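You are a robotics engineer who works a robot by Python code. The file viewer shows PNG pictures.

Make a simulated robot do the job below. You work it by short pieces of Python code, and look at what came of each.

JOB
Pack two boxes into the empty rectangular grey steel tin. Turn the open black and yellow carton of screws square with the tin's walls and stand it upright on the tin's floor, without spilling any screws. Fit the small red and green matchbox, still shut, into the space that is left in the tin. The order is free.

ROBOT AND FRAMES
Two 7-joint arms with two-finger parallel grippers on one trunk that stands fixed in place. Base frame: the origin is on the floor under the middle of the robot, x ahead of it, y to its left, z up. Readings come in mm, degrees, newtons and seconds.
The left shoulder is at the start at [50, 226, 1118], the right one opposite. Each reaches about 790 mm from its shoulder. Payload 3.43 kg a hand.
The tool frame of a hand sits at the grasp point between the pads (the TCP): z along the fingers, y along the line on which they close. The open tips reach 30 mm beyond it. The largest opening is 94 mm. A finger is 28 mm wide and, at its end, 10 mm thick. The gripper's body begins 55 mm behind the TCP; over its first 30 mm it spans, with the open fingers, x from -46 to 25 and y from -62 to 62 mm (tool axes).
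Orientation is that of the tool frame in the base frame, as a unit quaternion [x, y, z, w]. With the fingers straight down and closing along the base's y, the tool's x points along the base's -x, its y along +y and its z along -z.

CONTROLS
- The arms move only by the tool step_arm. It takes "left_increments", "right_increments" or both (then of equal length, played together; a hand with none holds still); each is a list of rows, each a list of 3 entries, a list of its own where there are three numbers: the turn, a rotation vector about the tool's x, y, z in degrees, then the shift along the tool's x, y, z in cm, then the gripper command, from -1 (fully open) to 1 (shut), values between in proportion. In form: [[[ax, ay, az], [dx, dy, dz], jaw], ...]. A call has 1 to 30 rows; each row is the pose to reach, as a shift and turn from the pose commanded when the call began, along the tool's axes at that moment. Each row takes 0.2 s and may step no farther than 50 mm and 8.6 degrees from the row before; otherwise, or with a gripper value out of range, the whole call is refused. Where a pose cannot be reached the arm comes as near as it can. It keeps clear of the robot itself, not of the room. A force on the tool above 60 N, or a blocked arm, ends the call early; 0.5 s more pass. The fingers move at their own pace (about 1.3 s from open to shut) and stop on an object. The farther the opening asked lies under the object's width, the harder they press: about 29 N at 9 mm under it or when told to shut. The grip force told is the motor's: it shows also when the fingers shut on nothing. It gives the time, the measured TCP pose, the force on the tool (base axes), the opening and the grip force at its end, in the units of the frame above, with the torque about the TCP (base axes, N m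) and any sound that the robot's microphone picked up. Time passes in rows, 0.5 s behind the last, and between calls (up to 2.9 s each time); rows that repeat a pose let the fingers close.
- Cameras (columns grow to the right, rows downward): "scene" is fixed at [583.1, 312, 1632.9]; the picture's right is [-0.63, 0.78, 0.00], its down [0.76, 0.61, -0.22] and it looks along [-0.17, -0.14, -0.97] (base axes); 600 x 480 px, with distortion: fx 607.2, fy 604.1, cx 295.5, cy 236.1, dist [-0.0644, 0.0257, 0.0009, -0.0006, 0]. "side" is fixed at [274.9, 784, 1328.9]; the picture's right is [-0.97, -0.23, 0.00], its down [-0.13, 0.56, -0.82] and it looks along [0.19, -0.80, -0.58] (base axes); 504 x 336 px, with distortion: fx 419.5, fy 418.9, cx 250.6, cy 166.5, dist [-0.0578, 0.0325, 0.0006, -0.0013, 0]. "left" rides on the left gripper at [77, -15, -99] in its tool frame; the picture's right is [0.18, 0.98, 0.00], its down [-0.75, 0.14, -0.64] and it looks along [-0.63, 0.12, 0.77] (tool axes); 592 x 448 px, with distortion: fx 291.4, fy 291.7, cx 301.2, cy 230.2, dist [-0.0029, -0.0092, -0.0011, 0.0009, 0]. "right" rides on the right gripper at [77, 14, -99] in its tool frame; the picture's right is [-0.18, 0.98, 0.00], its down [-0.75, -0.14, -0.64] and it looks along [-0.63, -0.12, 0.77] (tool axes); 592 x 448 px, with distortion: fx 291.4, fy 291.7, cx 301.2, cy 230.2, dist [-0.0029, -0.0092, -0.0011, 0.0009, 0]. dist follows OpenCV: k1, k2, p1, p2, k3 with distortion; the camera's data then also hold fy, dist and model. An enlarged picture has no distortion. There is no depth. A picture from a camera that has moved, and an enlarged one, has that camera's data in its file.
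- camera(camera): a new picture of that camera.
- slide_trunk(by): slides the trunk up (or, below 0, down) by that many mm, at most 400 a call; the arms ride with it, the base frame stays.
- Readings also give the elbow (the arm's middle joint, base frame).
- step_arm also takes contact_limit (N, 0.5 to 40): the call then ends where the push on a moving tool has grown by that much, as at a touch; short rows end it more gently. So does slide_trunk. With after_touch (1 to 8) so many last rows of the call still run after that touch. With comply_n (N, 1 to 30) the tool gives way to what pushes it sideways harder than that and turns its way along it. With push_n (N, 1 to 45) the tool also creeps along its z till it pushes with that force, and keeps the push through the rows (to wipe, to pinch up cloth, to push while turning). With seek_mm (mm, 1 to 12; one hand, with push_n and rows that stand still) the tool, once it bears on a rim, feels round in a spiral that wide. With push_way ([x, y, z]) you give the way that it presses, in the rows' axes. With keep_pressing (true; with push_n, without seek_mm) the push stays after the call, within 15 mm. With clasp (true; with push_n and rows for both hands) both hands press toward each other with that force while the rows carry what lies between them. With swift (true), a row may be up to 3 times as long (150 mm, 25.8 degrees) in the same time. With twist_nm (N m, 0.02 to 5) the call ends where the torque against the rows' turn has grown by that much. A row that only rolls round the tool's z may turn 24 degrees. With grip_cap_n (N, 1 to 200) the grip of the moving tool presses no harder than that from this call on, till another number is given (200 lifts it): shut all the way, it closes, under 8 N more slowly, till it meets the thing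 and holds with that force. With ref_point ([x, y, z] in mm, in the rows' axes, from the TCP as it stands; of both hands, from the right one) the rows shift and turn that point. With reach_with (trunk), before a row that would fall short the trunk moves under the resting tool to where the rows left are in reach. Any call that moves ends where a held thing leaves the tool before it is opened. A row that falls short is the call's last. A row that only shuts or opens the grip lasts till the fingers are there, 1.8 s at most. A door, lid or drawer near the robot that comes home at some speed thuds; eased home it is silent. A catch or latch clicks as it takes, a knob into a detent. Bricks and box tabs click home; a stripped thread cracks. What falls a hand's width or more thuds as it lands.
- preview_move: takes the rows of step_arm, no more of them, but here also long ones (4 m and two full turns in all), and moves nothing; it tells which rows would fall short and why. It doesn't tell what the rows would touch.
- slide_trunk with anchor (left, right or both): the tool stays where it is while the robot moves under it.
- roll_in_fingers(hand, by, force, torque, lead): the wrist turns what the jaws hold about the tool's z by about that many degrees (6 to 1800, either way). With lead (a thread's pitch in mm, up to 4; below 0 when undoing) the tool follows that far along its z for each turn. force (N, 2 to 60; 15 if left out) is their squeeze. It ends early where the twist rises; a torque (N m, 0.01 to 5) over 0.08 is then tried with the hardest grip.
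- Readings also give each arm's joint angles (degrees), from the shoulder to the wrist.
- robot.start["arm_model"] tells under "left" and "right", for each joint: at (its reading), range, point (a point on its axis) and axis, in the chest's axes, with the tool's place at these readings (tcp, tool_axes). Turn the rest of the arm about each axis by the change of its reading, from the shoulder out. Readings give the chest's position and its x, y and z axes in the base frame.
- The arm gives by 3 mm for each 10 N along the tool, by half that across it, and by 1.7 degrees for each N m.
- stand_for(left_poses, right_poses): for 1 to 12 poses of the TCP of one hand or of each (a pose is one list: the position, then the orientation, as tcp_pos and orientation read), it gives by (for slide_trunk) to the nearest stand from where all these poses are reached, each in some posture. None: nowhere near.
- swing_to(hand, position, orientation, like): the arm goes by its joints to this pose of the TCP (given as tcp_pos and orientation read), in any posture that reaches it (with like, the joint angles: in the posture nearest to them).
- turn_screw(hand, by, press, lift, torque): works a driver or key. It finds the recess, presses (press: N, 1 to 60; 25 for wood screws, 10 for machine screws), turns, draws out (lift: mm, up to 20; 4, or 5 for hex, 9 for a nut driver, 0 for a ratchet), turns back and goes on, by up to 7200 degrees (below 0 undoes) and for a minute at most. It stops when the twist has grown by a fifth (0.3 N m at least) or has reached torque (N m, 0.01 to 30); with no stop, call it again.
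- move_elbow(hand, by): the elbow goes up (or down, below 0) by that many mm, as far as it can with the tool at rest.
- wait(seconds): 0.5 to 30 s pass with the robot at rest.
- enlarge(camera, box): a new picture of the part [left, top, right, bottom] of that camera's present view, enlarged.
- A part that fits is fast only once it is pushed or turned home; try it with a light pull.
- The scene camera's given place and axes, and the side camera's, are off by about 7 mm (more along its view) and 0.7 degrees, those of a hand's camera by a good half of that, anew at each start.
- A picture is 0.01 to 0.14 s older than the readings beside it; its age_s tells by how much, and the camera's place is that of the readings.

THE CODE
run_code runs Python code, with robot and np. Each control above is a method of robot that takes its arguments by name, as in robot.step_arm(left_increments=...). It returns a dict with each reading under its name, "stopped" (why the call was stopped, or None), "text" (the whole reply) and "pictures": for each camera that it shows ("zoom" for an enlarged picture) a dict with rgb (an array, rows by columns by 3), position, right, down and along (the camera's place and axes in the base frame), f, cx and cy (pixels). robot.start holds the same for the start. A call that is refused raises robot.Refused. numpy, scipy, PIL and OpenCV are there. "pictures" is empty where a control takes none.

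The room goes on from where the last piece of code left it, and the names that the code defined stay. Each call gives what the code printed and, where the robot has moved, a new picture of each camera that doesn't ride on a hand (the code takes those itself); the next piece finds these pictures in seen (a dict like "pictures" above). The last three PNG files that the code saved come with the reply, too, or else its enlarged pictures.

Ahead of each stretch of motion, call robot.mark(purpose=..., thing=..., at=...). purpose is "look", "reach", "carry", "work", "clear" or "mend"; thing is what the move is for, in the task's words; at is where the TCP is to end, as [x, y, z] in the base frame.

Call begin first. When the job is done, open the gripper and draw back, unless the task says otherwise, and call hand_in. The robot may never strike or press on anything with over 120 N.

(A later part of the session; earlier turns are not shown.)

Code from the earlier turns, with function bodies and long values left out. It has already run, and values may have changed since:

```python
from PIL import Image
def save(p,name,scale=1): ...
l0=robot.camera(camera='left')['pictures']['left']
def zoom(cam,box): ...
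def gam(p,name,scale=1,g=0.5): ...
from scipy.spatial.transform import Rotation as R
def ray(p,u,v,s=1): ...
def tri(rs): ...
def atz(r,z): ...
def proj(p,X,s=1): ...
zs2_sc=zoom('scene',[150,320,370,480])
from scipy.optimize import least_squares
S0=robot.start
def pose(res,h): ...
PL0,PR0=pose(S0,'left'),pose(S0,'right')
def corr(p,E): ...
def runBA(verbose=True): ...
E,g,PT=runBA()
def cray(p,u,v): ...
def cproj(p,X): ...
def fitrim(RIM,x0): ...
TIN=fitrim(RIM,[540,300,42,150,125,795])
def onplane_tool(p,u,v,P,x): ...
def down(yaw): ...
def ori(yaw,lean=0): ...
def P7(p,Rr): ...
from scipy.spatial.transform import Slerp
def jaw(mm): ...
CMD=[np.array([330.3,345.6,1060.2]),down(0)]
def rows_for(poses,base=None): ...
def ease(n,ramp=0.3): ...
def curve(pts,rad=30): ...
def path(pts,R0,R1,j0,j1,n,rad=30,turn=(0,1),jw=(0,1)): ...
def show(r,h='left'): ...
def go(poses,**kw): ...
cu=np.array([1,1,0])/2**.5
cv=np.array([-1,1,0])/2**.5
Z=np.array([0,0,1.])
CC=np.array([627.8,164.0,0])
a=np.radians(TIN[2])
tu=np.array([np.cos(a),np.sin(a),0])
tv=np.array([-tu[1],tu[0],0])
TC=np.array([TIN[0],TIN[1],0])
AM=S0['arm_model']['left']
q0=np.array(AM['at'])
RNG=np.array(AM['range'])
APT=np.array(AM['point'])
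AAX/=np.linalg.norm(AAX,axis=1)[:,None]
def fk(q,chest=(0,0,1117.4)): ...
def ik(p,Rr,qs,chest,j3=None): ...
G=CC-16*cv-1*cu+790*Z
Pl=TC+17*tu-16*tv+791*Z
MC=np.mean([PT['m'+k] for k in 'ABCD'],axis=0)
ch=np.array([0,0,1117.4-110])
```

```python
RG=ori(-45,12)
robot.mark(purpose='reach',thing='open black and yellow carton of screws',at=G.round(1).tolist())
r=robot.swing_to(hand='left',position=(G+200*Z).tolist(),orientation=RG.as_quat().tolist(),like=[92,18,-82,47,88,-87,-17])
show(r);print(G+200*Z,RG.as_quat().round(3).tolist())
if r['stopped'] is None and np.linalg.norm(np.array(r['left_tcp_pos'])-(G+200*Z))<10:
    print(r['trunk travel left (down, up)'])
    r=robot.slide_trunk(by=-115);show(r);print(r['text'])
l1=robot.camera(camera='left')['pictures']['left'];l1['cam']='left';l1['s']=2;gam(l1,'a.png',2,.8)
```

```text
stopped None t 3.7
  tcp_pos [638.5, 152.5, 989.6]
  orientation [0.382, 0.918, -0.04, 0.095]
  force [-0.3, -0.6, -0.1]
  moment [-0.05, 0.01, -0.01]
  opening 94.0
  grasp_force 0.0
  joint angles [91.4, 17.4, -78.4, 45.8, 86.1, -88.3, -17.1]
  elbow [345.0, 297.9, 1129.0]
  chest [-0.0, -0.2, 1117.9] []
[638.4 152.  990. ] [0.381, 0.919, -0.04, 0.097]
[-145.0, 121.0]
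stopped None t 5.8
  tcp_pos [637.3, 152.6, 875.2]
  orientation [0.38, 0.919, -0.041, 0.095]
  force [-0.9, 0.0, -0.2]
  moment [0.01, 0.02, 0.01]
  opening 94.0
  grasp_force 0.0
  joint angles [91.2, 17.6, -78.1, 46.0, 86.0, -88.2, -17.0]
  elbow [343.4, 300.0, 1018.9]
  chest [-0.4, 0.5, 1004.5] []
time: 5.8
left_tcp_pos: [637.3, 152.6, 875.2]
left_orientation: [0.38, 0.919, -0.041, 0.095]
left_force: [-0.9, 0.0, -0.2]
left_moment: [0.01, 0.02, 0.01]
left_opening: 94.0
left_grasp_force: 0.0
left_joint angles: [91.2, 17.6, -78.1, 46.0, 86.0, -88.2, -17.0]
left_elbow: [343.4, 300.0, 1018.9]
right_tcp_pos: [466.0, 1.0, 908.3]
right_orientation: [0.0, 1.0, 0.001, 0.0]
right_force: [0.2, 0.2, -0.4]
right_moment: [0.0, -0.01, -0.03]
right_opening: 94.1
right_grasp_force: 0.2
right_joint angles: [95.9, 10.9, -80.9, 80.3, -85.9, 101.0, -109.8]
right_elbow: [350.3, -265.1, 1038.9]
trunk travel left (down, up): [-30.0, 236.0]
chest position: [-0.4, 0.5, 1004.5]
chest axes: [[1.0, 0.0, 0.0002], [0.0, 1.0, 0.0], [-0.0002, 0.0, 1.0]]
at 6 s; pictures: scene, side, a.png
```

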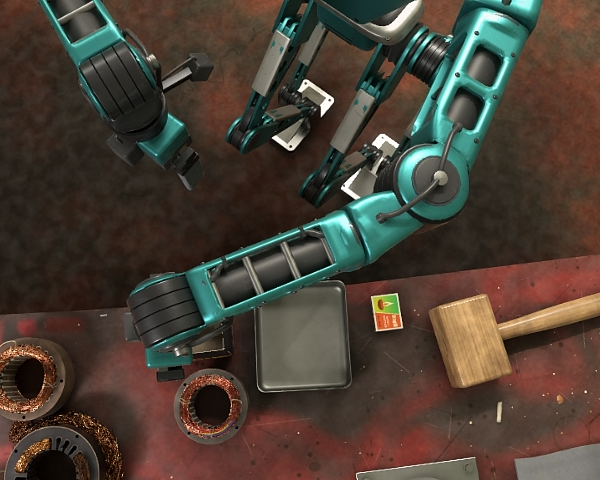

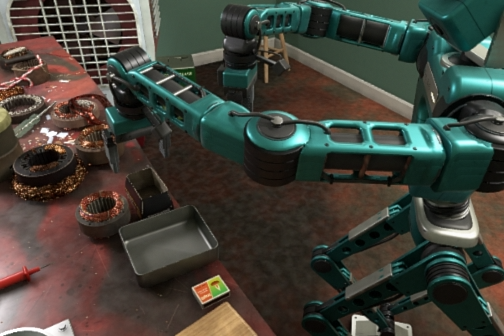

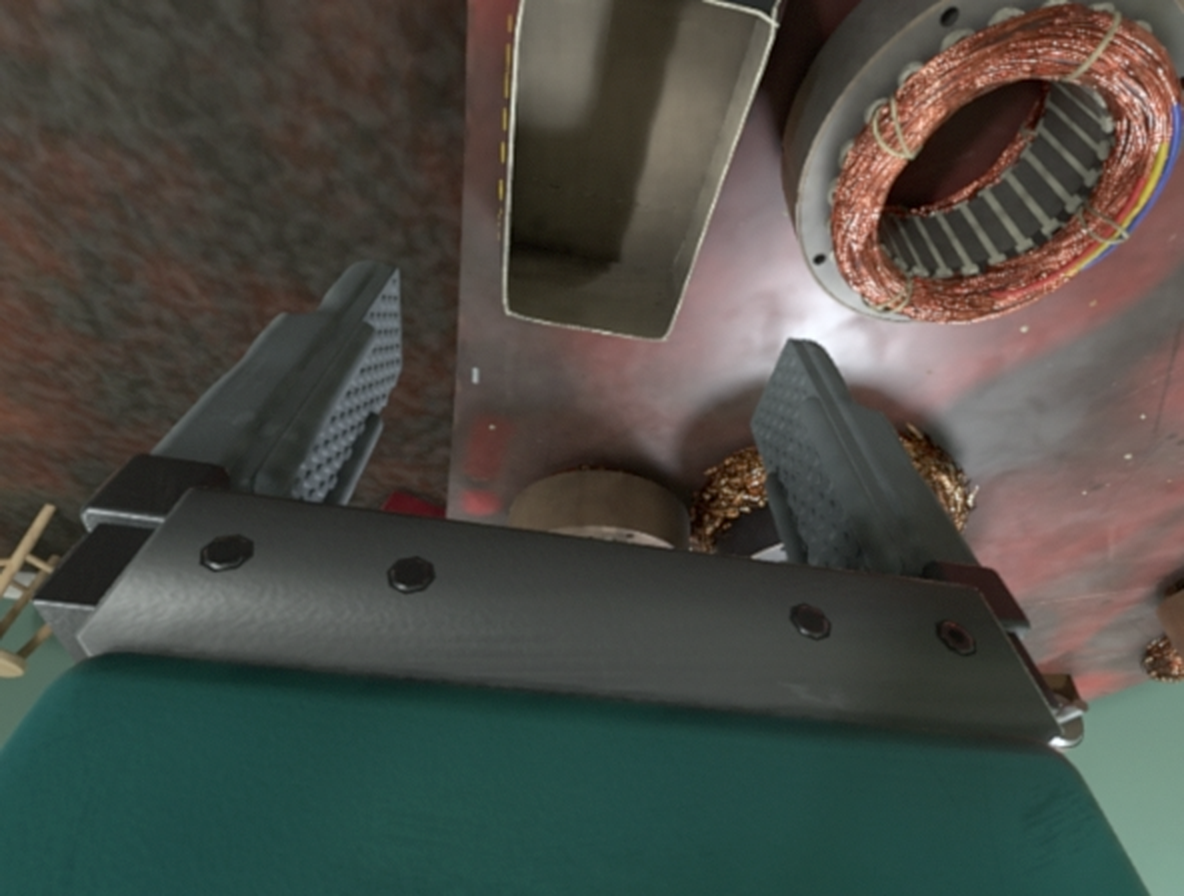

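```python
r1=r;P1=pose(r1,'left')
print(P1[1].inv().apply(l1['position']-P1[0]))
for k,uv in (('ca',(506,314)),('cd',(667,338)),('cc',(774,24)),('h1',(949,16)),('T14',(1023,329))): print(k,cproj(l1,PT[k]),uv, atz(cray(l1,*uv),PT[k][2])-PT[k])
h3=atz(cray(zs2_sc,194,408),794.6);print(cproj(l1,h3),atz(cray(l1,820,259),794.6)-h3)
def zoomc(cam,box,s=2):
    p=zoom(cam,box);p['cam']=cam;p['s']=s;return p
from PIL import ImageDraw
def overlay(p,name,polys,g=.8):
    a=(255*(p['rgb']/255.)**g).astype(np.uint8);im=Image.fromarray(a);im=im.resize((int(im.width*p['s']),int(im.height*p['s'])),Image.LANCZOS);d=ImageDraw.Draw(im)
    for pl,c in polys: d.line([tuple(cproj(p,X)) for X in pl],fill=c,width=1)
    im.save(name)
def fingers(P,op):
    t,Rr=P;out=[]
    for sy in (-1,1):
        out.append(([t+Rr.apply([14,sy*(op/2+y),z]) for y,z in [(0,-30),(0,30),(10,30),(10,5),(15,3),(15,-30)]],'cyan'))
        out.append(([t+Rr.apply([x,sy*op/2,z]) for x,z in [(14,30),(-14,30),(-14,0)]],'cyan'))
    return out
z_sd=zoomc('side',[70,120,200,230],2.5)
z_l=zoomc('left',[170,0,470,227])
F=fingers(P1,94)+[([PT[k] for k in ('ca','cb','cc','cd','ca')],'red')]
overlay(z_sd,'a.png',F);overlay(z_l,'b.png',F+[(pl,'lime') for pl,c in fingers((G,RG),77)])
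```

```text
[ 77.  -13.  -98.8]
ca [500.5 303.3] (506, 314) [ 4.2 -1.4  0. ]
cd [658.8 331.5] (667, 338) [3.9 0.9 0. ]
cc [767.3   1.1] (774, 24) [ 4.7 -0.4  0. ]
h1 [947.1  -1.2] (949, 16) [ 3.7 -0.3  0. ]
T14 [1025.   321.9] (1023, 329) [ 3.8 -1.1  0. ]
[816.8 249.2] [ 3.8 -0.3  0. ]
at 6 s; pictures: a.png, b.png
```

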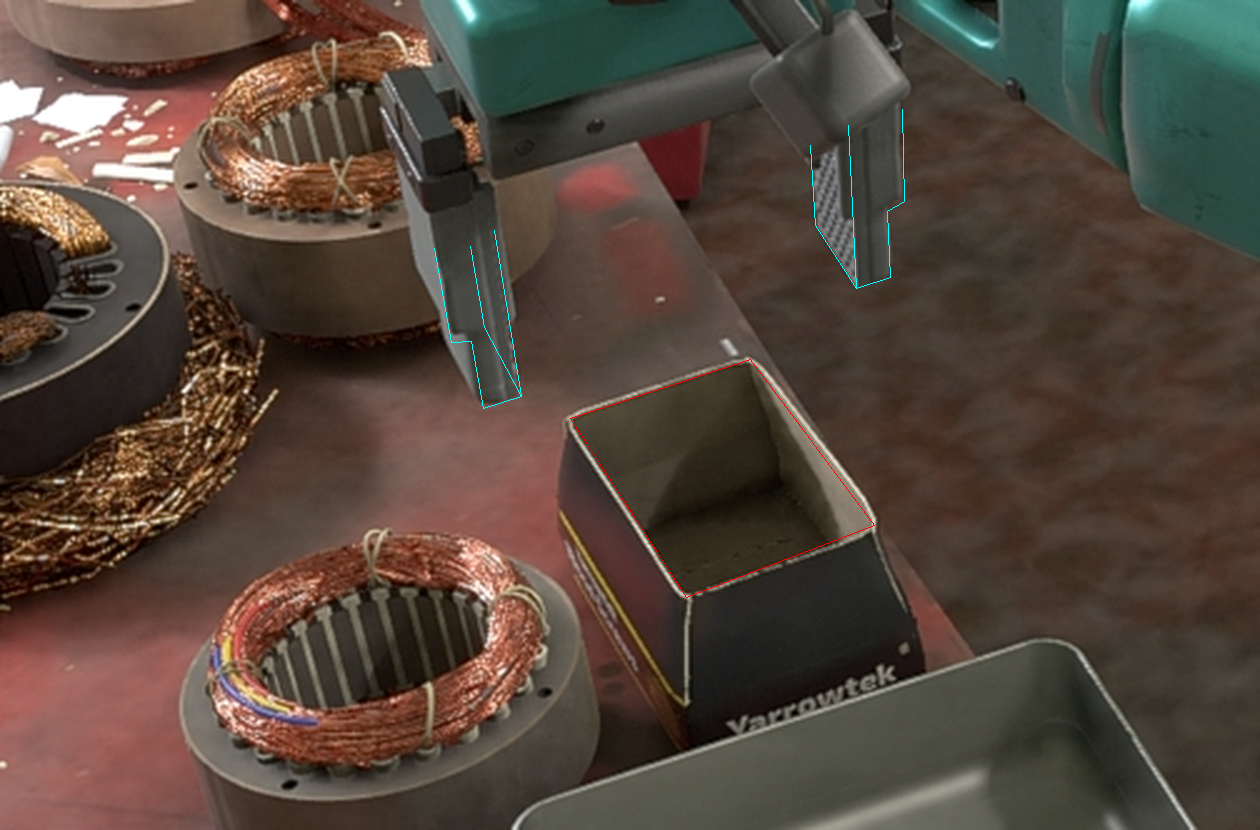

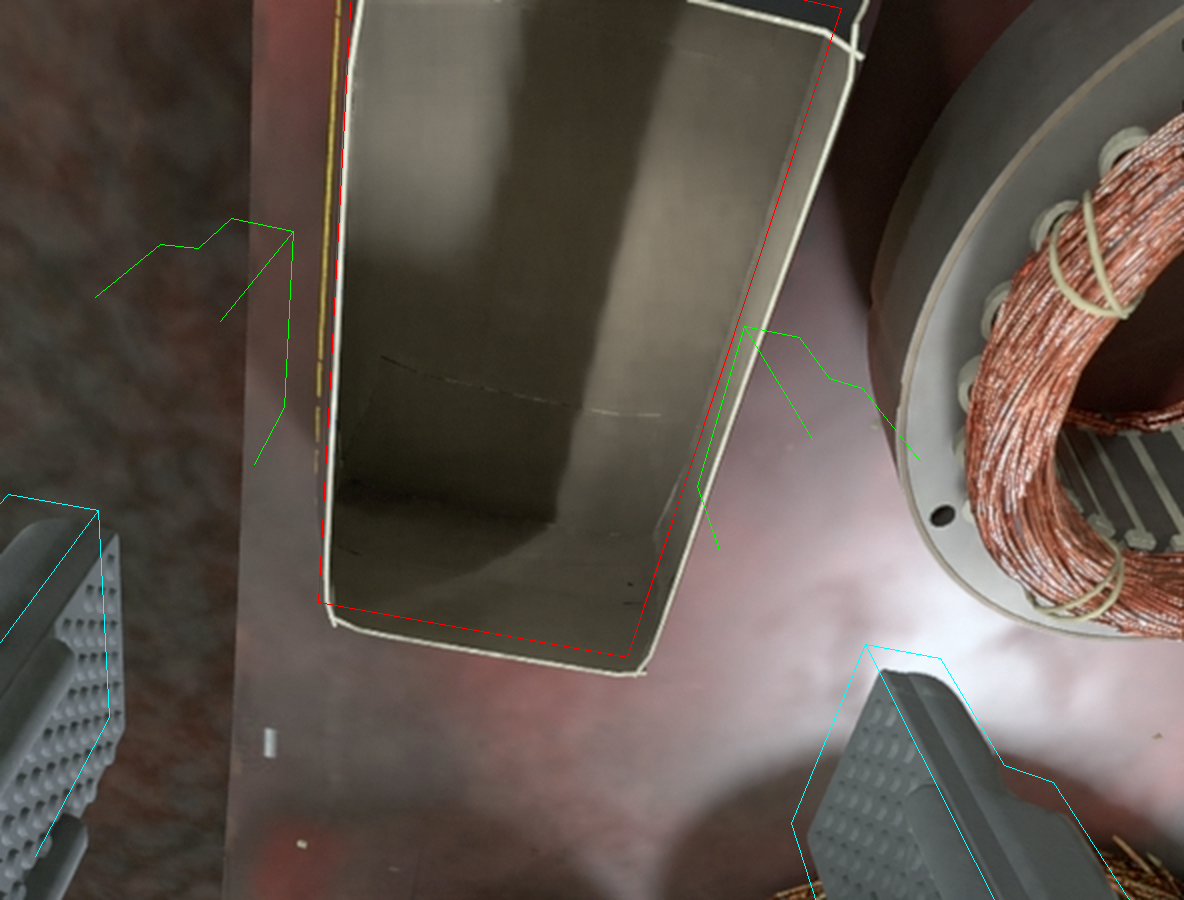

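```python
q=corr(l0,E);CT_p=PL0[1].inv().apply(q['position']-PL0[0]);CT_A=PL0[1].inv().as_matrix()@np.array([q['right'],q['down'],q['along']]).T
E['none']=np.zeros(6)
def oncam(p,P):
    q=dict(p);q['cam']='none';q['position']=P[0]+P[1].apply(CT_p);q['right'],q['down'],q['along']=(P[1].as_matrix()@CT_A).T;return q
def pnp(P,obs):
    def mk(x): return (P[0]+x[:3],R.from_rotvec(np.radians(x[3:]))*P[1])
    def res(x):
        return np.r_[np.concatenate([(cproj(oncam(p,mk(x)),X)-uv)/sg for p,X,uv,sg in obs]),x[:3]/2,x[3:]/.3]
    s=least_squares(res,np.zeros(6));print('pnp',np.round(s.x,2).tolist(),s.fun);return mk(s.x)
PT['h3']=h3
P1t=pnp(P1,[(l1,PT['ca'],(506,314),3),(l1,PT['cd'],(667,338),3),(l1,PT['cc'],(774,24),4),(l1,PT['h1'],(949,16),2),(l1,PT['T14'],(1023,329),1.5),(l1,h3,(820,259),1.5)])
print(P1t[0],(P1t[0]-CC)@cu,(P1t[0]-CC)@cv)
zl=oncam(z_l,P1t)
for uv in [(338,10),(328,200),(320,400)]: X=atz(cray(zl,*uv),773);print('N yellow',(X-CC)@cu,(X-CC)@cv)
for uv in [(1100,85),(1000,185),(930,295),(903,380),(899,460),(925,545)]: X=atz(cray(zl,*uv),794.6);print('stator',round((X-CC)@cu,1),round((X-CC)@cv,1))
CMD[0]=G+85*Z;CMD[1]=RG
print(robot.preview_move(left_increments=rows_for([(G,RG,0),(G+65*Z,RG,0),(Pl+65*Z,ori(-49.1,12),0),(Pl,ori(-49.1,12),0)]))['text'])
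```

```text
pnp [-0.64, 0.33, 1.85, 0.16, -0.1, -0.14] [ 0.4 -0.6 -1.2  0.6 -0.  -1.2  0.3  0.5  0.3  0.  -0.1  0.3 -0.3  0.2
  0.9  0.5 -0.3 -0.5]
[636.7 152.9 877. ] -1.5611481494552202 -14.094448307900862
N yellow -34.619860662284125 29.243826226278443
N yellow -34.6917806146014 6.090298308357973
N yellow -34.3666204099658 -24.98112112898396
stator 58.4 45.3
stator 52.2 33.1
stator 49.7 18.9
stator 51.3 7.2
stator 56.2 -4.5
stator 66.9 -17.6
every row is in reach
at 6 s; pictures: scene, side
```

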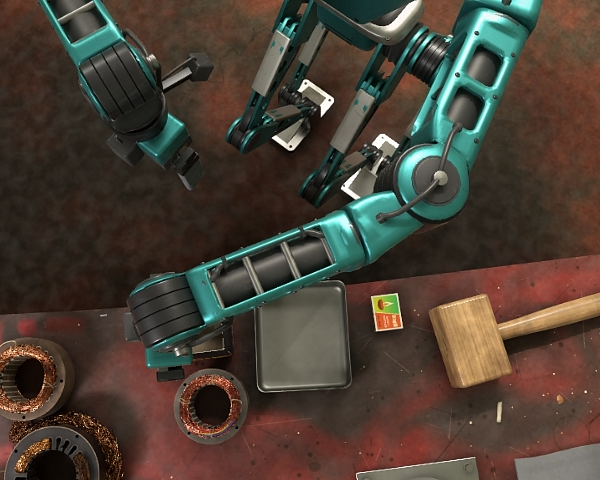

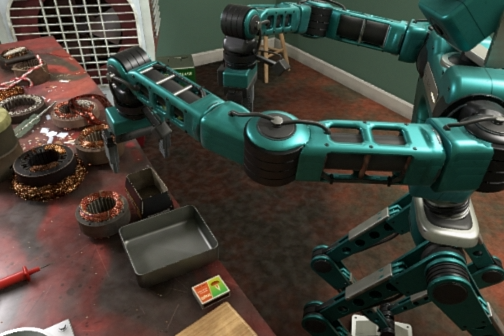

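```python
CMD[0]=P1t[0].copy();CMD[1]=RG
G=CC-18*cv-1.0*cu+790*Z
robot.mark(purpose='reach',thing='open black and yellow carton of screws',at=G.round(1).tolist())
ps=path([CMD[0],G+45*Z,G],RG,RG,jaw(94),jaw(77),18,rad=20,jw=(0,.2))
r2=go(ps,contact_limit=5)
def hand(s=2):
    p=robot.camera(camera='left')['pictures']['left'];p['cam']='left';p['s']=s;return p
l2=hand();gam(l2,'b.png',2,.7)
z_sd=zoomc('side',[85,140,195,230],2.5);overlay(z_sd,'a.png',fingers(pose(r2,'left'),r2['left_opening']),.7)
```

```text
stopped None t 10.3
  tcp_pos [641.5, 148.7, 787.5]
  orientation [0.382, 0.918, -0.042, 0.095]
  force [-0.2, 0.6, 0.7]
  moment [0.05, 0.0, -0.02]
  opening 77.0
  grasp_force 0.0
  joint angles [82.5, 17.0, -78.5, 45.2, 82.2, -80.1, -18.1]
  elbow [341.4, 292.8, 971.9]
  chest [-0.3, 0.5, 1004.4] []
  err [ 1.7 -1.9 -2.5] [-0.13, 0.24, -0.21]
at 10 s; pictures: scene, side, b.png, a.png
```

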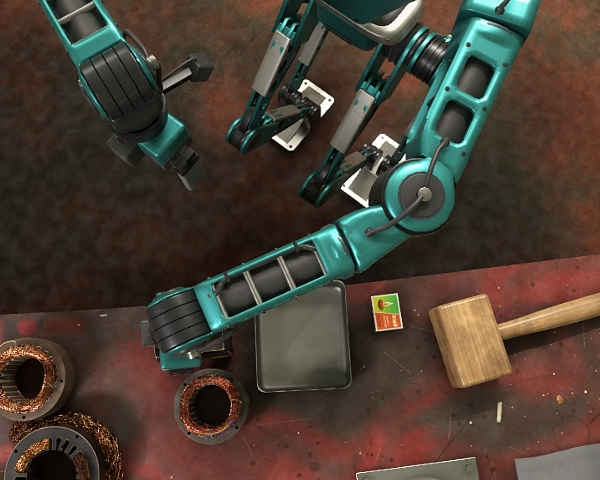

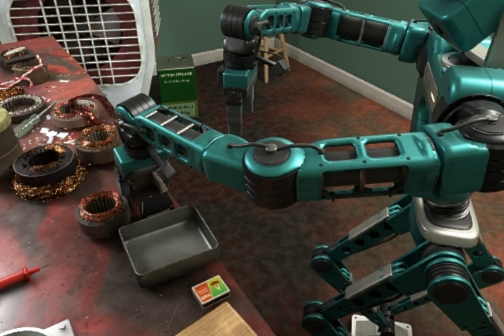

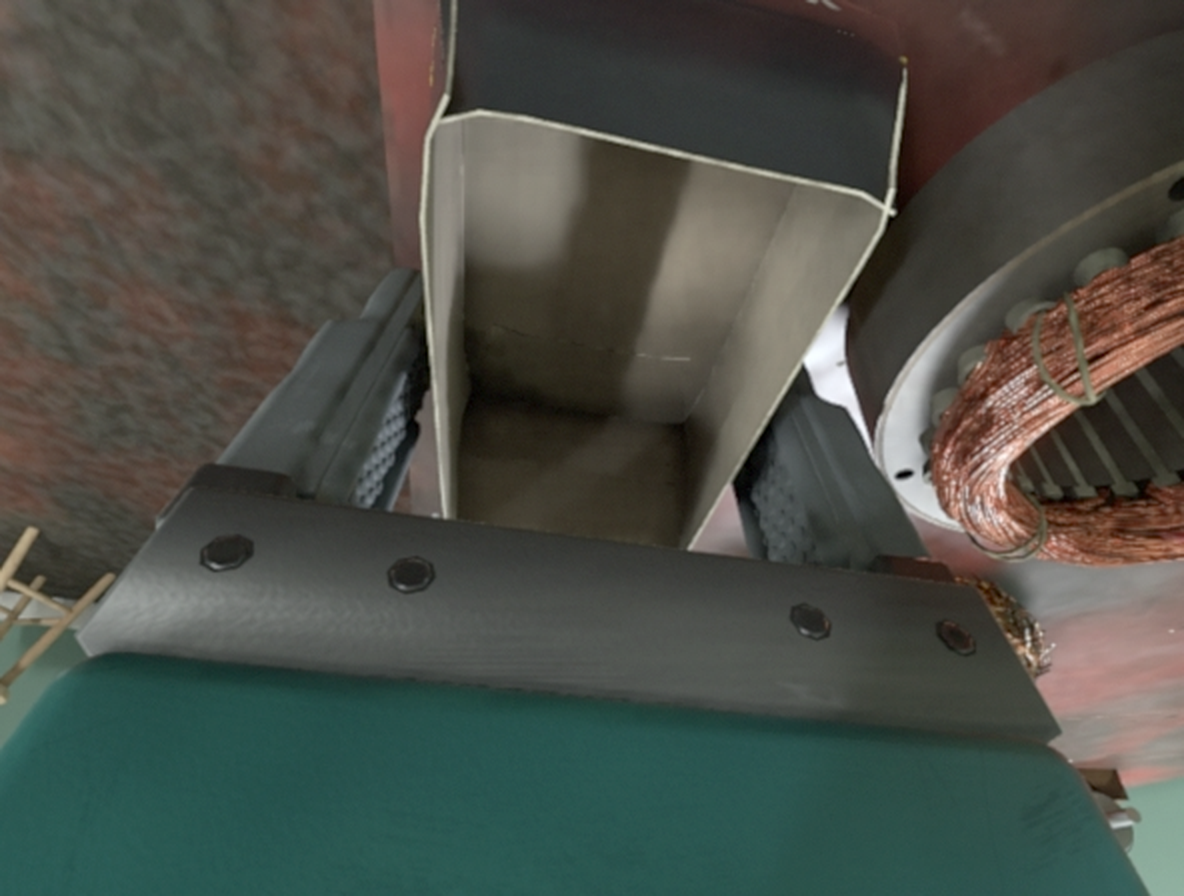

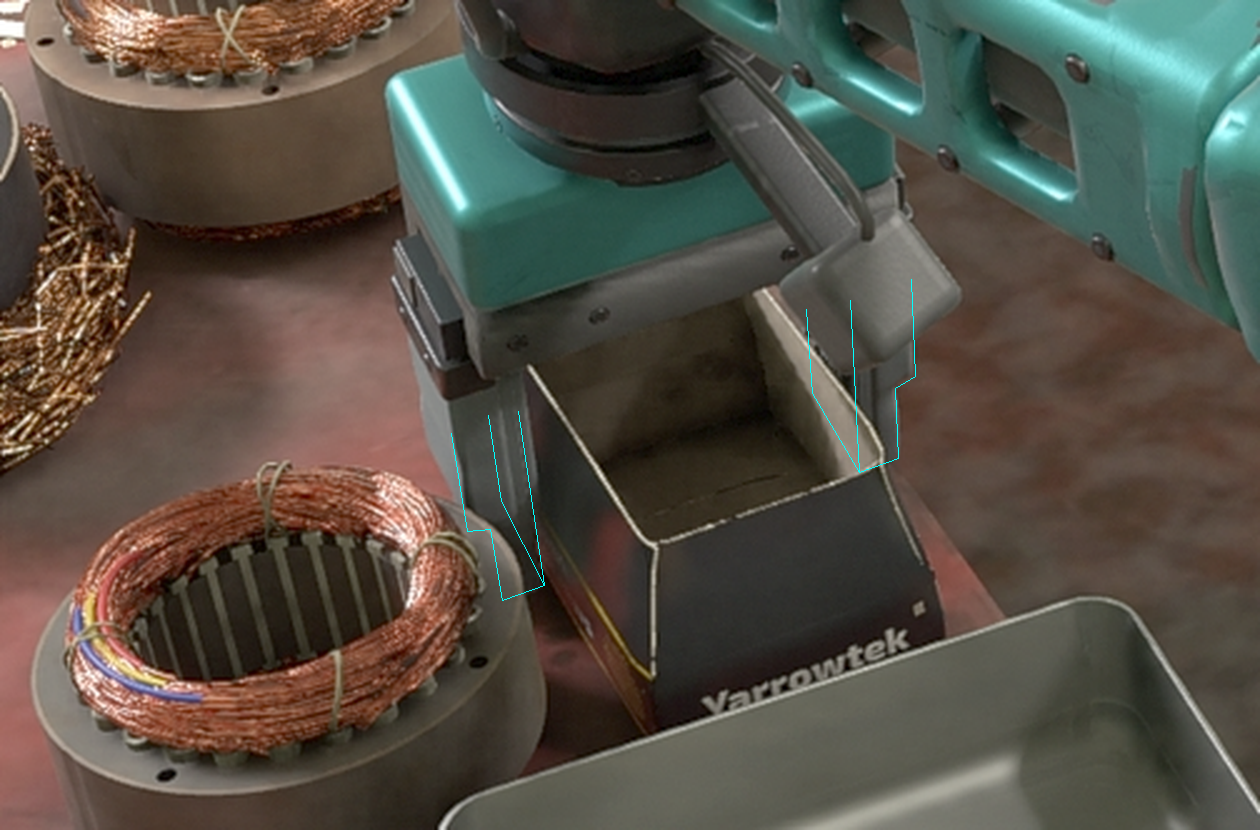

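```python
P2t=pnp(pose(r2,'left'),[(l2,PT['cb'],(437,122),5),(l2,PT['cc'],(888,210),5),(l2,PT['h1'],(1181,187),4),(l2,h3,(905,474),2)]);print(P2t[0])
r3=go([(CMD[0],CMD[1],1.0)],grip_cap_n=10)
l3=hand();gam(l3,'b.png',2,.7)
```

```text
pnp [-1.65, 2.19, 2.4, 0.1, -0.1, -0.05] [ 0.2  0.  -0.5 -0.9  0.7  0.2 -0.3  0.4 -0.8  1.1  1.2  0.3 -0.3 -0.2]
[639.9 150.9 789.9]
stopped None t 11.2
  tcp_pos [641.6, 148.7, 787.4]
  orientation [0.382, 0.918, -0.041, 0.095]
  force [0.2, 0.1, 0.4]
  moment [0.04, -0.04, -0.02]
  opening 71.9
  grasp_force 8.6
  joint angles [82.5, 17.0, -78.6, 45.2, 82.2, -80.1, -18.1]
  elbow [343.3, 297.2, 969.6]
  chest [-0.3, 0.5, 1004.4] [('left_mean force', [0.11, 0.1, 0.08]), ('right_mean force', [-0.12, -0.18, -0.2])]
  err [ 1.8 -1.9 -2.6] [-0.02, 0.19, -0.2]
at 11 s; pictures: scene, side, b.png
```

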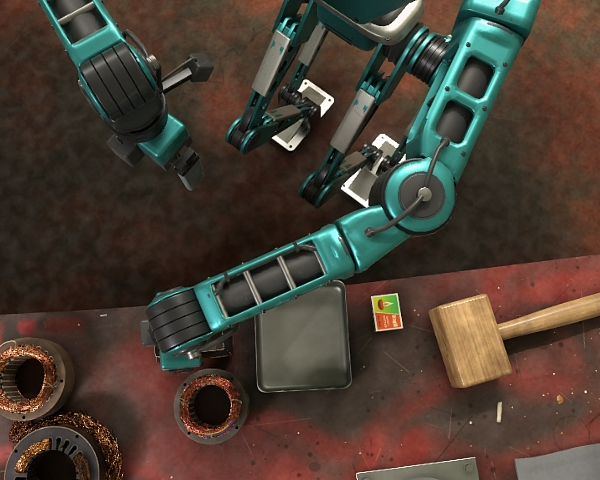

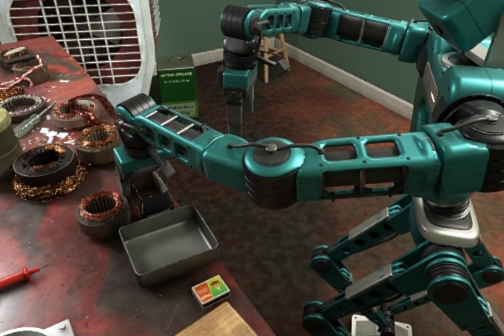

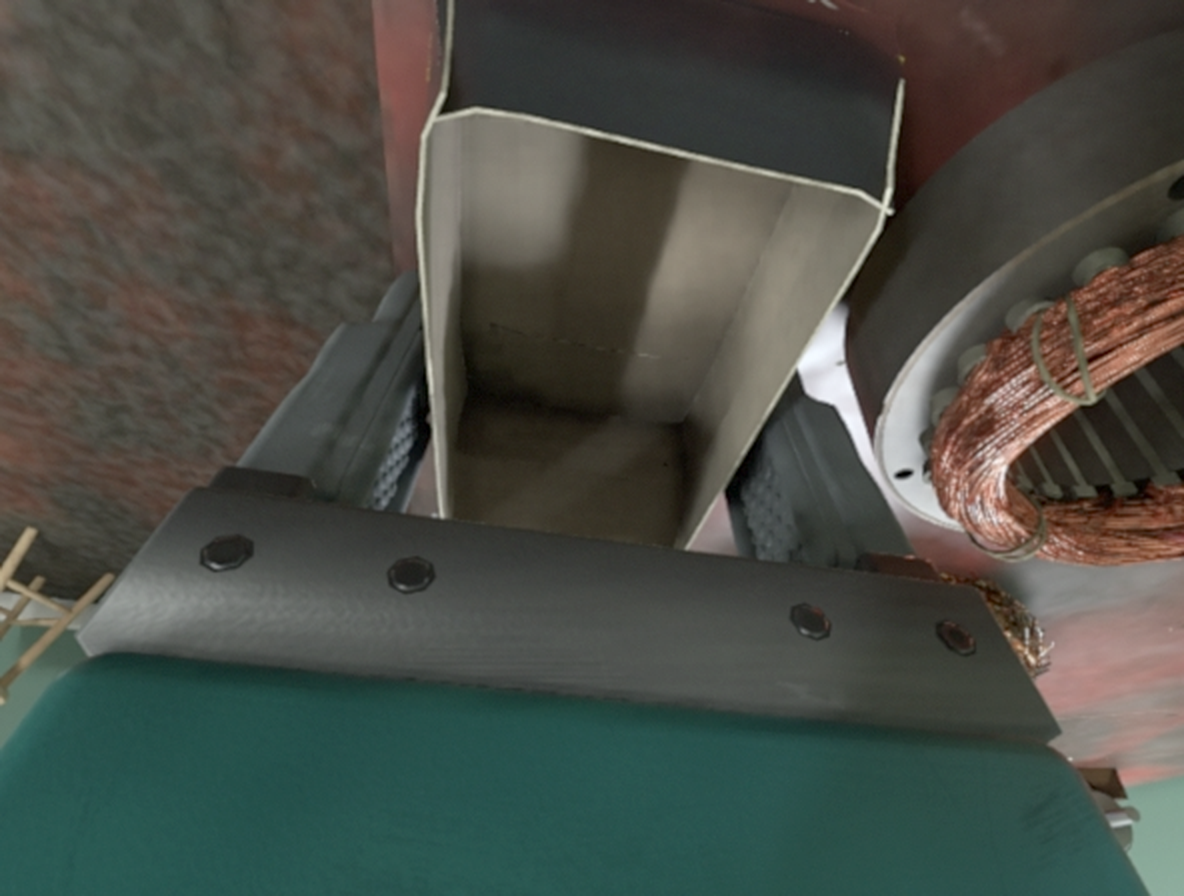

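```python
RP=ori(TIN[2]-90,12)
Pl=TC+16*tu-18*tv+791*Z
robot.mark(purpose='carry',thing='open black and yellow carton of screws',at=Pl.round(1).tolist())
r4=go(path([G,G+25*Z],RG,RG,1,1,4))
l4=hand();gam(l4,'b.png',2,.7)
z_sd=zoomc('side',[85,140,195,230],2.5);overlay(z_sd,'a.png',[([PT[k]+25*Z-cu for k in ('ca','cb','cc','cd','ca')],'red')],.7)
```

```text
stopped None t 12.3
  tcp_pos [642.3, 150.7, 813.3]
  orientation [0.382, 0.918, -0.041, 0.096]
  force [0.6, 0.2, -4.0]
  moment [-0.04, -0.01, -0.01]
  opening 71.9
  grasp_force 9.0
  joint angles [84.6, 17.3, -77.5, 45.8, 82.5, -82.7, -17.6]
  elbow [346.1, 298.9, 979.3]
  chest [-0.1, 0.5, 1004.4] []
  err [ 2.5  0.1 -1.7] [-0.07, 0.09, -0.2]
at 12 s; pictures: scene, side, b.png, a.png
```

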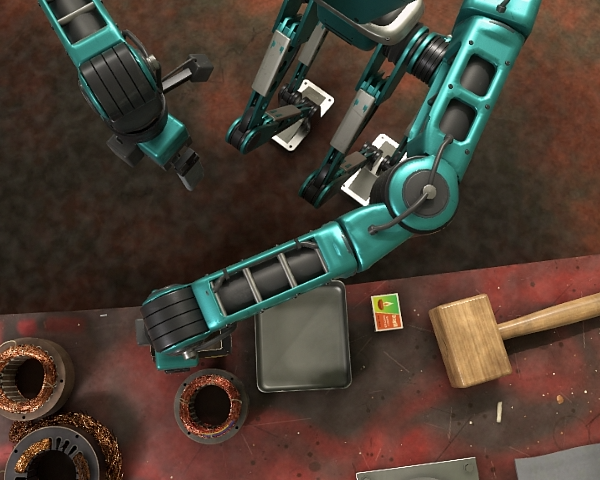

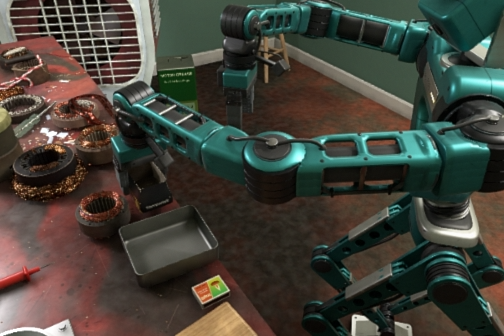

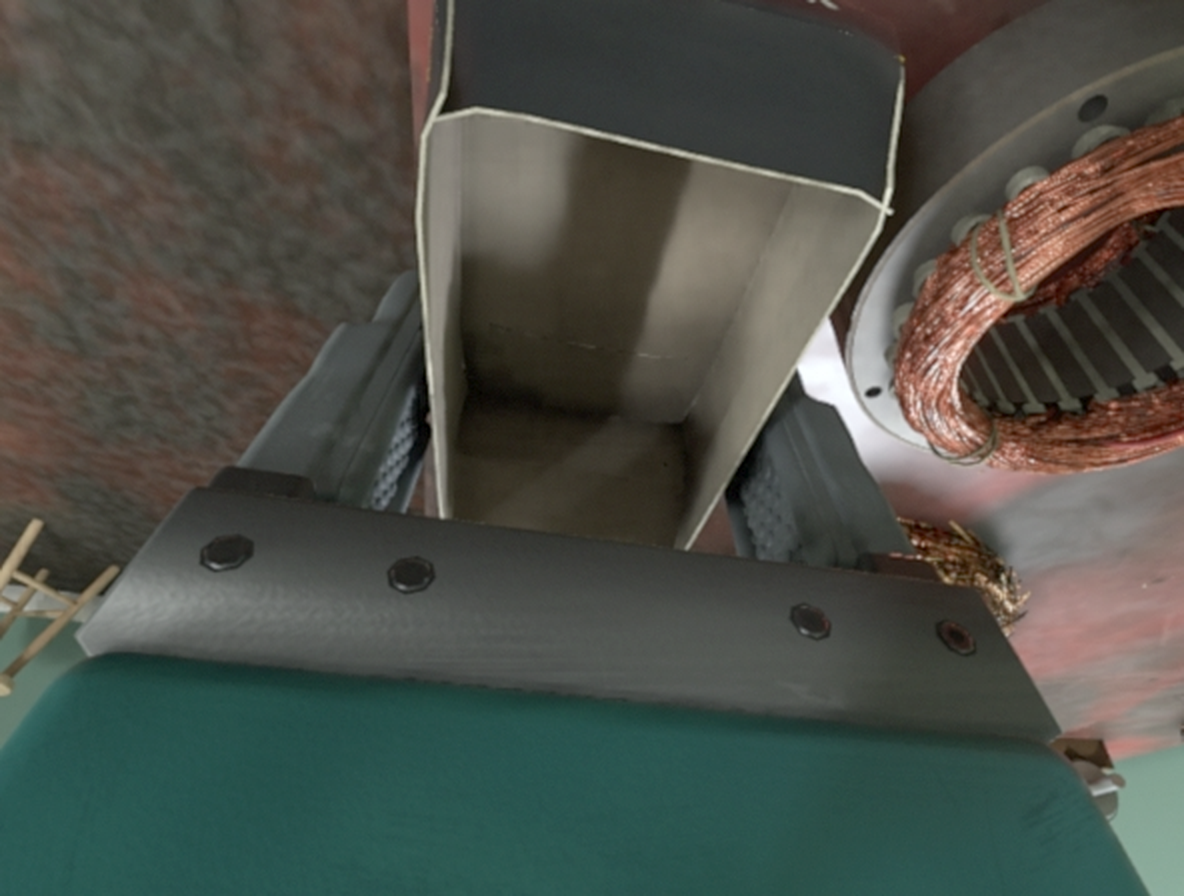

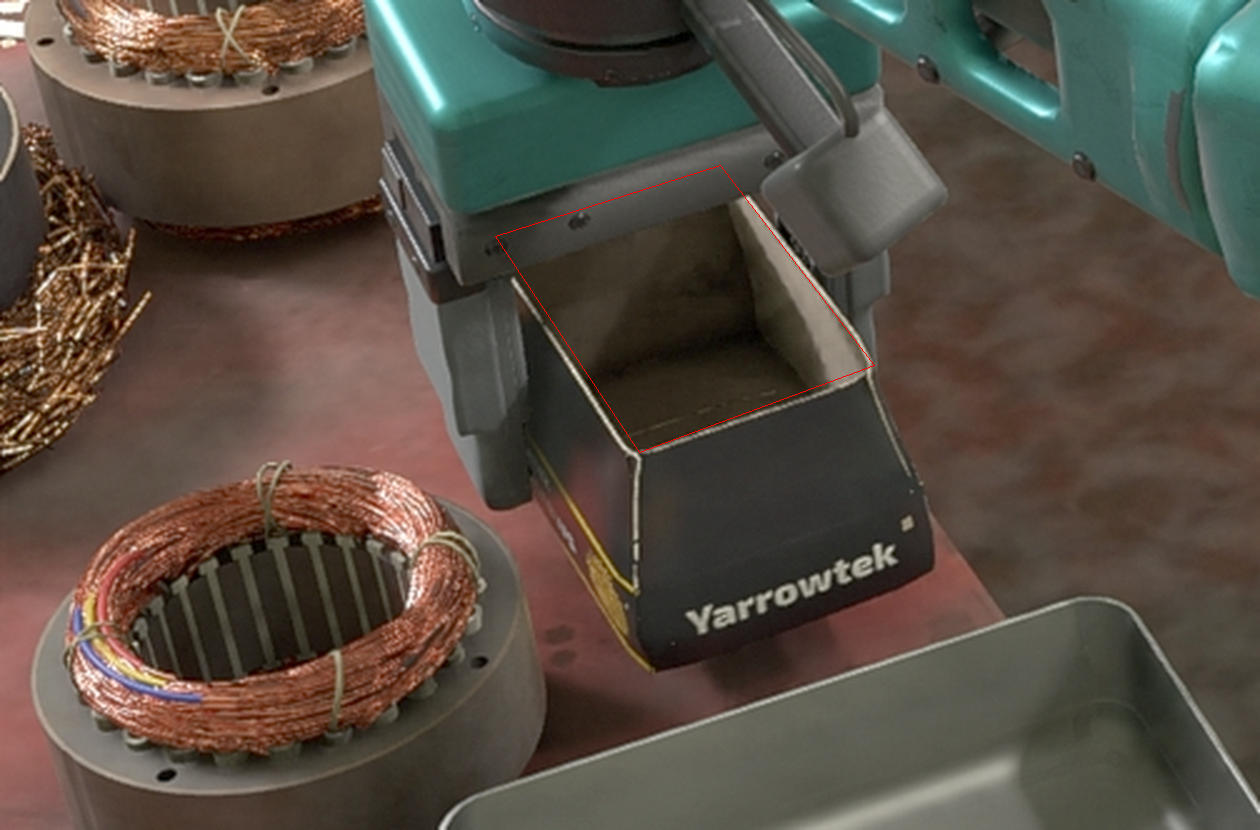

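```python
ps=path([CMD[0],G+78*Z,Pl+77*Z,Pl+51*Z],RG,RP,1,1,15,rad=[28,26],turn=(.2,.85))
print(robot.preview_move(left_increments=rows_for(ps))['text'])
r5=go(ps,grip_cap_n=13)
l5=hand();gam(l5,'b.png',2,.7)
def rimpoly(T=None,z=None):
    T=TIN if T is None else T;a=np.radians(T[2]);u=np.array([np.cos(a),np.sin(a),0]);v=np.array([-u[1],u[0],0]);c=np.array([T[0],T[1],z or T[5]])
    return [c+su*T[3]/2*u+sv*T[4]/2*v for su,sv in [(-1,-1),(1,-1),(1,1),(-1,1),(-1,-1)]]
CTOP=[RG.inv().apply(PT[k]-cu-G) for k in ('ca','cb','cc','cd','ca')]
CBOT=[RG.inv().apply(CC-cu+su*34*cu+sv*53*cv+750*Z-G) for su,sv in [(-1,-1),(1,-1),(1,1),(-1,1),(-1,-1)]]
def cart(P): return [([P[0]+P[1].apply(x) for x in L],'red') for L in (CTOP,CBOT)]
z_sd=zoomc('side',[95,165,245,295],2.5);overlay(z_sd,'a.png',cart(CMD)+fingers(CMD,72)+[(rimpoly(),'lime')],.7)
z_sc=zoomc('scene',[225,265,385,405]);overlay(z_sc,'c.png',cart(CMD)+fingers(CMD,72)+[(rimpoly(),'lime')],.7)
```

```text
every row is in reach
stopped None t 15.7
  tcp_pos [559.3, 282.5, 841.1]
  orientation [0.412, 0.905, -0.043, 0.095]
  force [-0.2, 0.2, -3.2]
  moment [-0.03, -0.06, -0.02]
  opening 71.8
  grasp_force 11.4
  joint angles [84.8, 47.4, -77.1, 77.2, 88.6, -86.9, -19.9]
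  elbow [270.4, 434.7, 983.1]
  chest [0.1, 1.0, 1002.1] []
  err [ 1.5 -0.6 -0.9] [0.04, -0.0, 0.16]
at 16 s; pictures: scene, side, b.png, a.png, c.png
```

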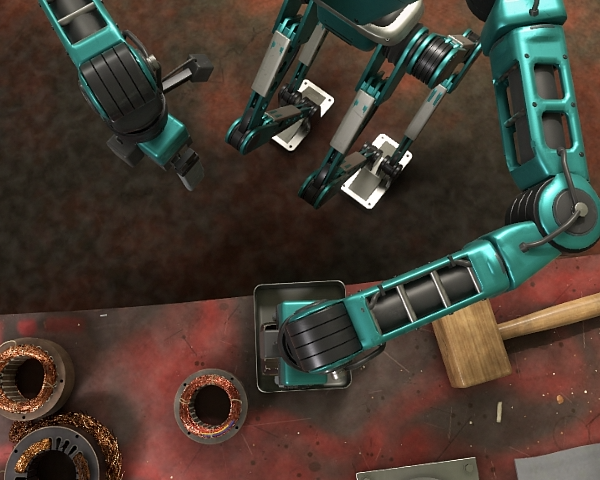

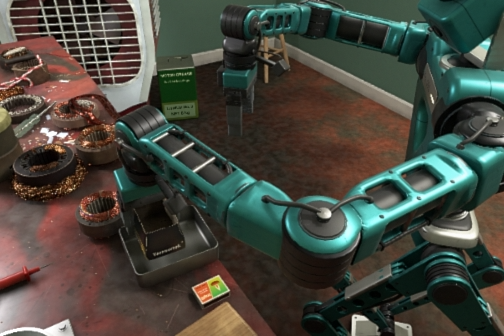

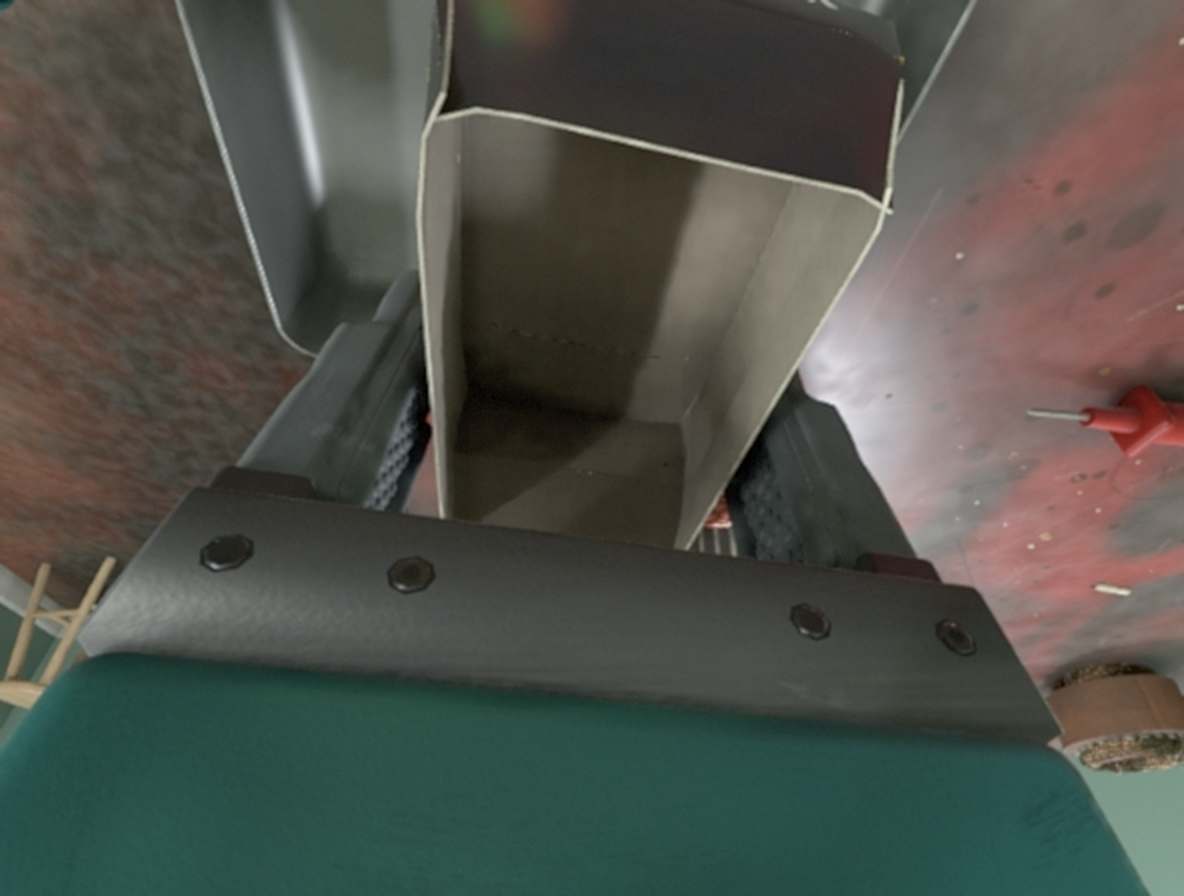

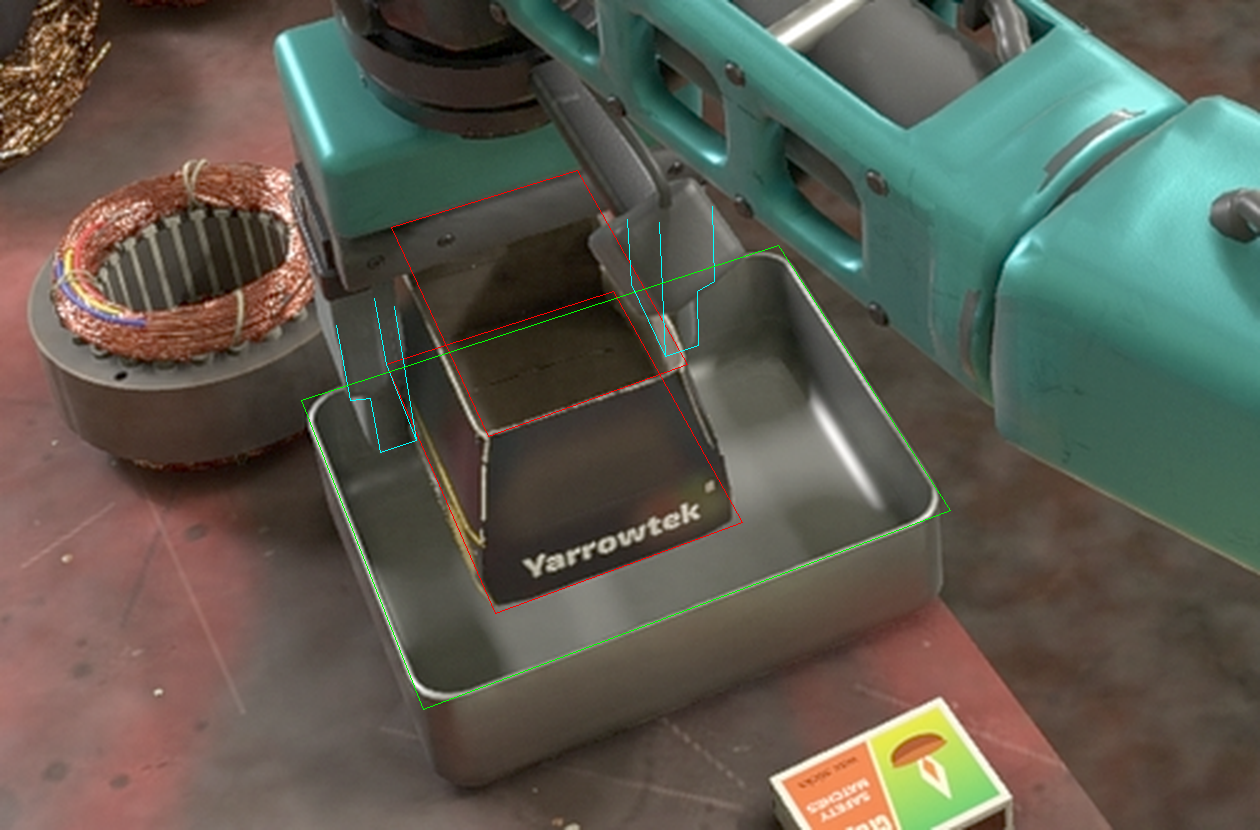

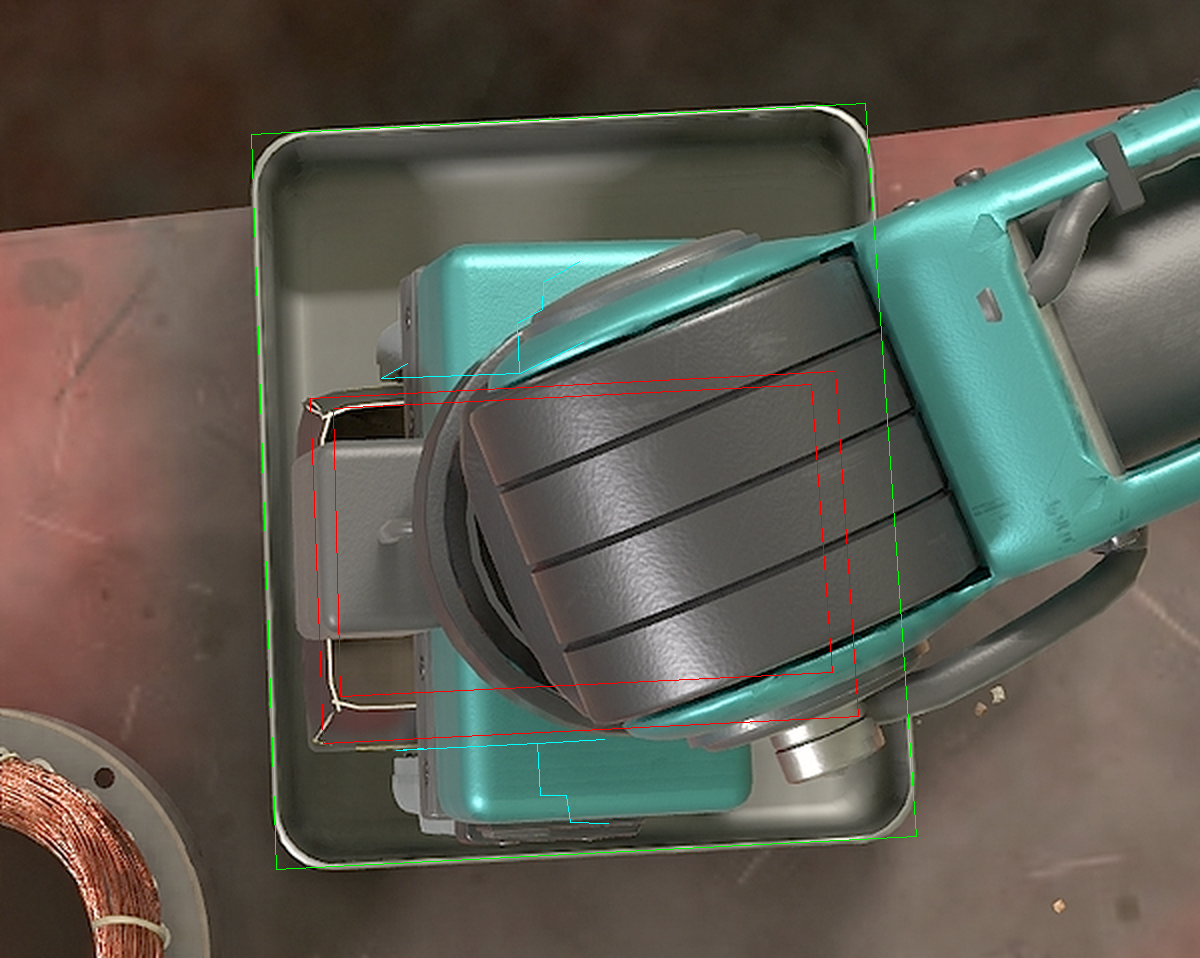

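```python
Pl=TC+15.2*tu-16.7*tv+791*Z
robot.mark(purpose='carry',thing='open black and yellow carton of screws',at=Pl.round(1).tolist())
zs=[48,43,38,33,28,23,18,13,9,6,4,2.5,1.5,0.5,-0.5,-1.5,-2.5]
ps=[(Pl+z*Z,RP,1) for z in zs]
r6=go(ps,contact_limit=3.5)
l6=hand();gam(l6,'b.png',2,.7)
z_sd=zoomc('side',[95,165,245,295],2.5);overlay(z_sd,'a.png',cart((Pl,RP))+[(rimpoly(),'lime')],.7)
z_sc=zoomc('scene',[225,265,385,405]);overlay(z_sc,'c.png',[(rimpoly(),'lime')],.7)
```

```text
stopped stopped in row 14 (left hand): the force on the tool changed by as much as was asked; the commanded pose now lies on the row's line, as far along as the tool got t 19.1
  tcp_pos [558.9, 283.1, 793.4]
  orientation [0.412, 0.905, -0.044, 0.095]
  force [-0.6, 0.3, -3.2]
  moment [-0.12, -0.02, 0.0]
  opening 71.8
  grasp_force 11.7
  joint angles [79.4, 47.8, -77.7, 77.8, 86.3, -81.6, -20.3]
  elbow [264.2, 438.3, 967.0]
  chest [0.0, 0.9, 1002.1] []
time: 19.1
left_tcp_pos: [558.9, 283.1, 793.4]
left_orientation: [0.412, 0.905, -0.044, 0.095]
left_force: [-0.6, 0.3, -3.2]
left_moment: [-0.12, -0.02, 0.0]
left_opening: 71.8
left_grasp_force: 11.7
left_joint angles: [79.4, 47.8, -77.7, 77.8, 86.3, -81.6, -20.3]
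left_elbow: [264.2, 438.3, 967.0]
right_tcp_pos: [467.0, 0.6, 905.7]
right_orientation: [0.0, 1.0, 0.001, 0.0]
right_force: [-0.4, 0.8, 0.1]
right_moment: [0.01, -0.02, 0.01]
right_opening: 94.1
right_grasp_force: 0.0
right_joint angles: [96.1, 10.8, -80.8, 80.1, -85.8, 101.2, -109.9]
right_elbow: [353.0, -262.2, 1035.0]
left joints allow a turn about the tool's z of: [150.0, -190.0]
trunk travel left (down, up): [-30.0, 237.0]
chest position: [0.0, 0.9, 1002.1]
chest axes: [[1.0, 0.0, -0.0002], [0.0, 1.0, -0.0001], [0.0002, 0.0001, 1.0]]
stopped in row 14 (left hand): the force on the tool changed by as much as was asked; the commanded pose now lies on the row's line, as far along as the tool got
  err [0. 0. 0.] [0.0, 0.0, 0.0]
at 19 s; pictures: scene, side, b.png, a.png, c.png
```

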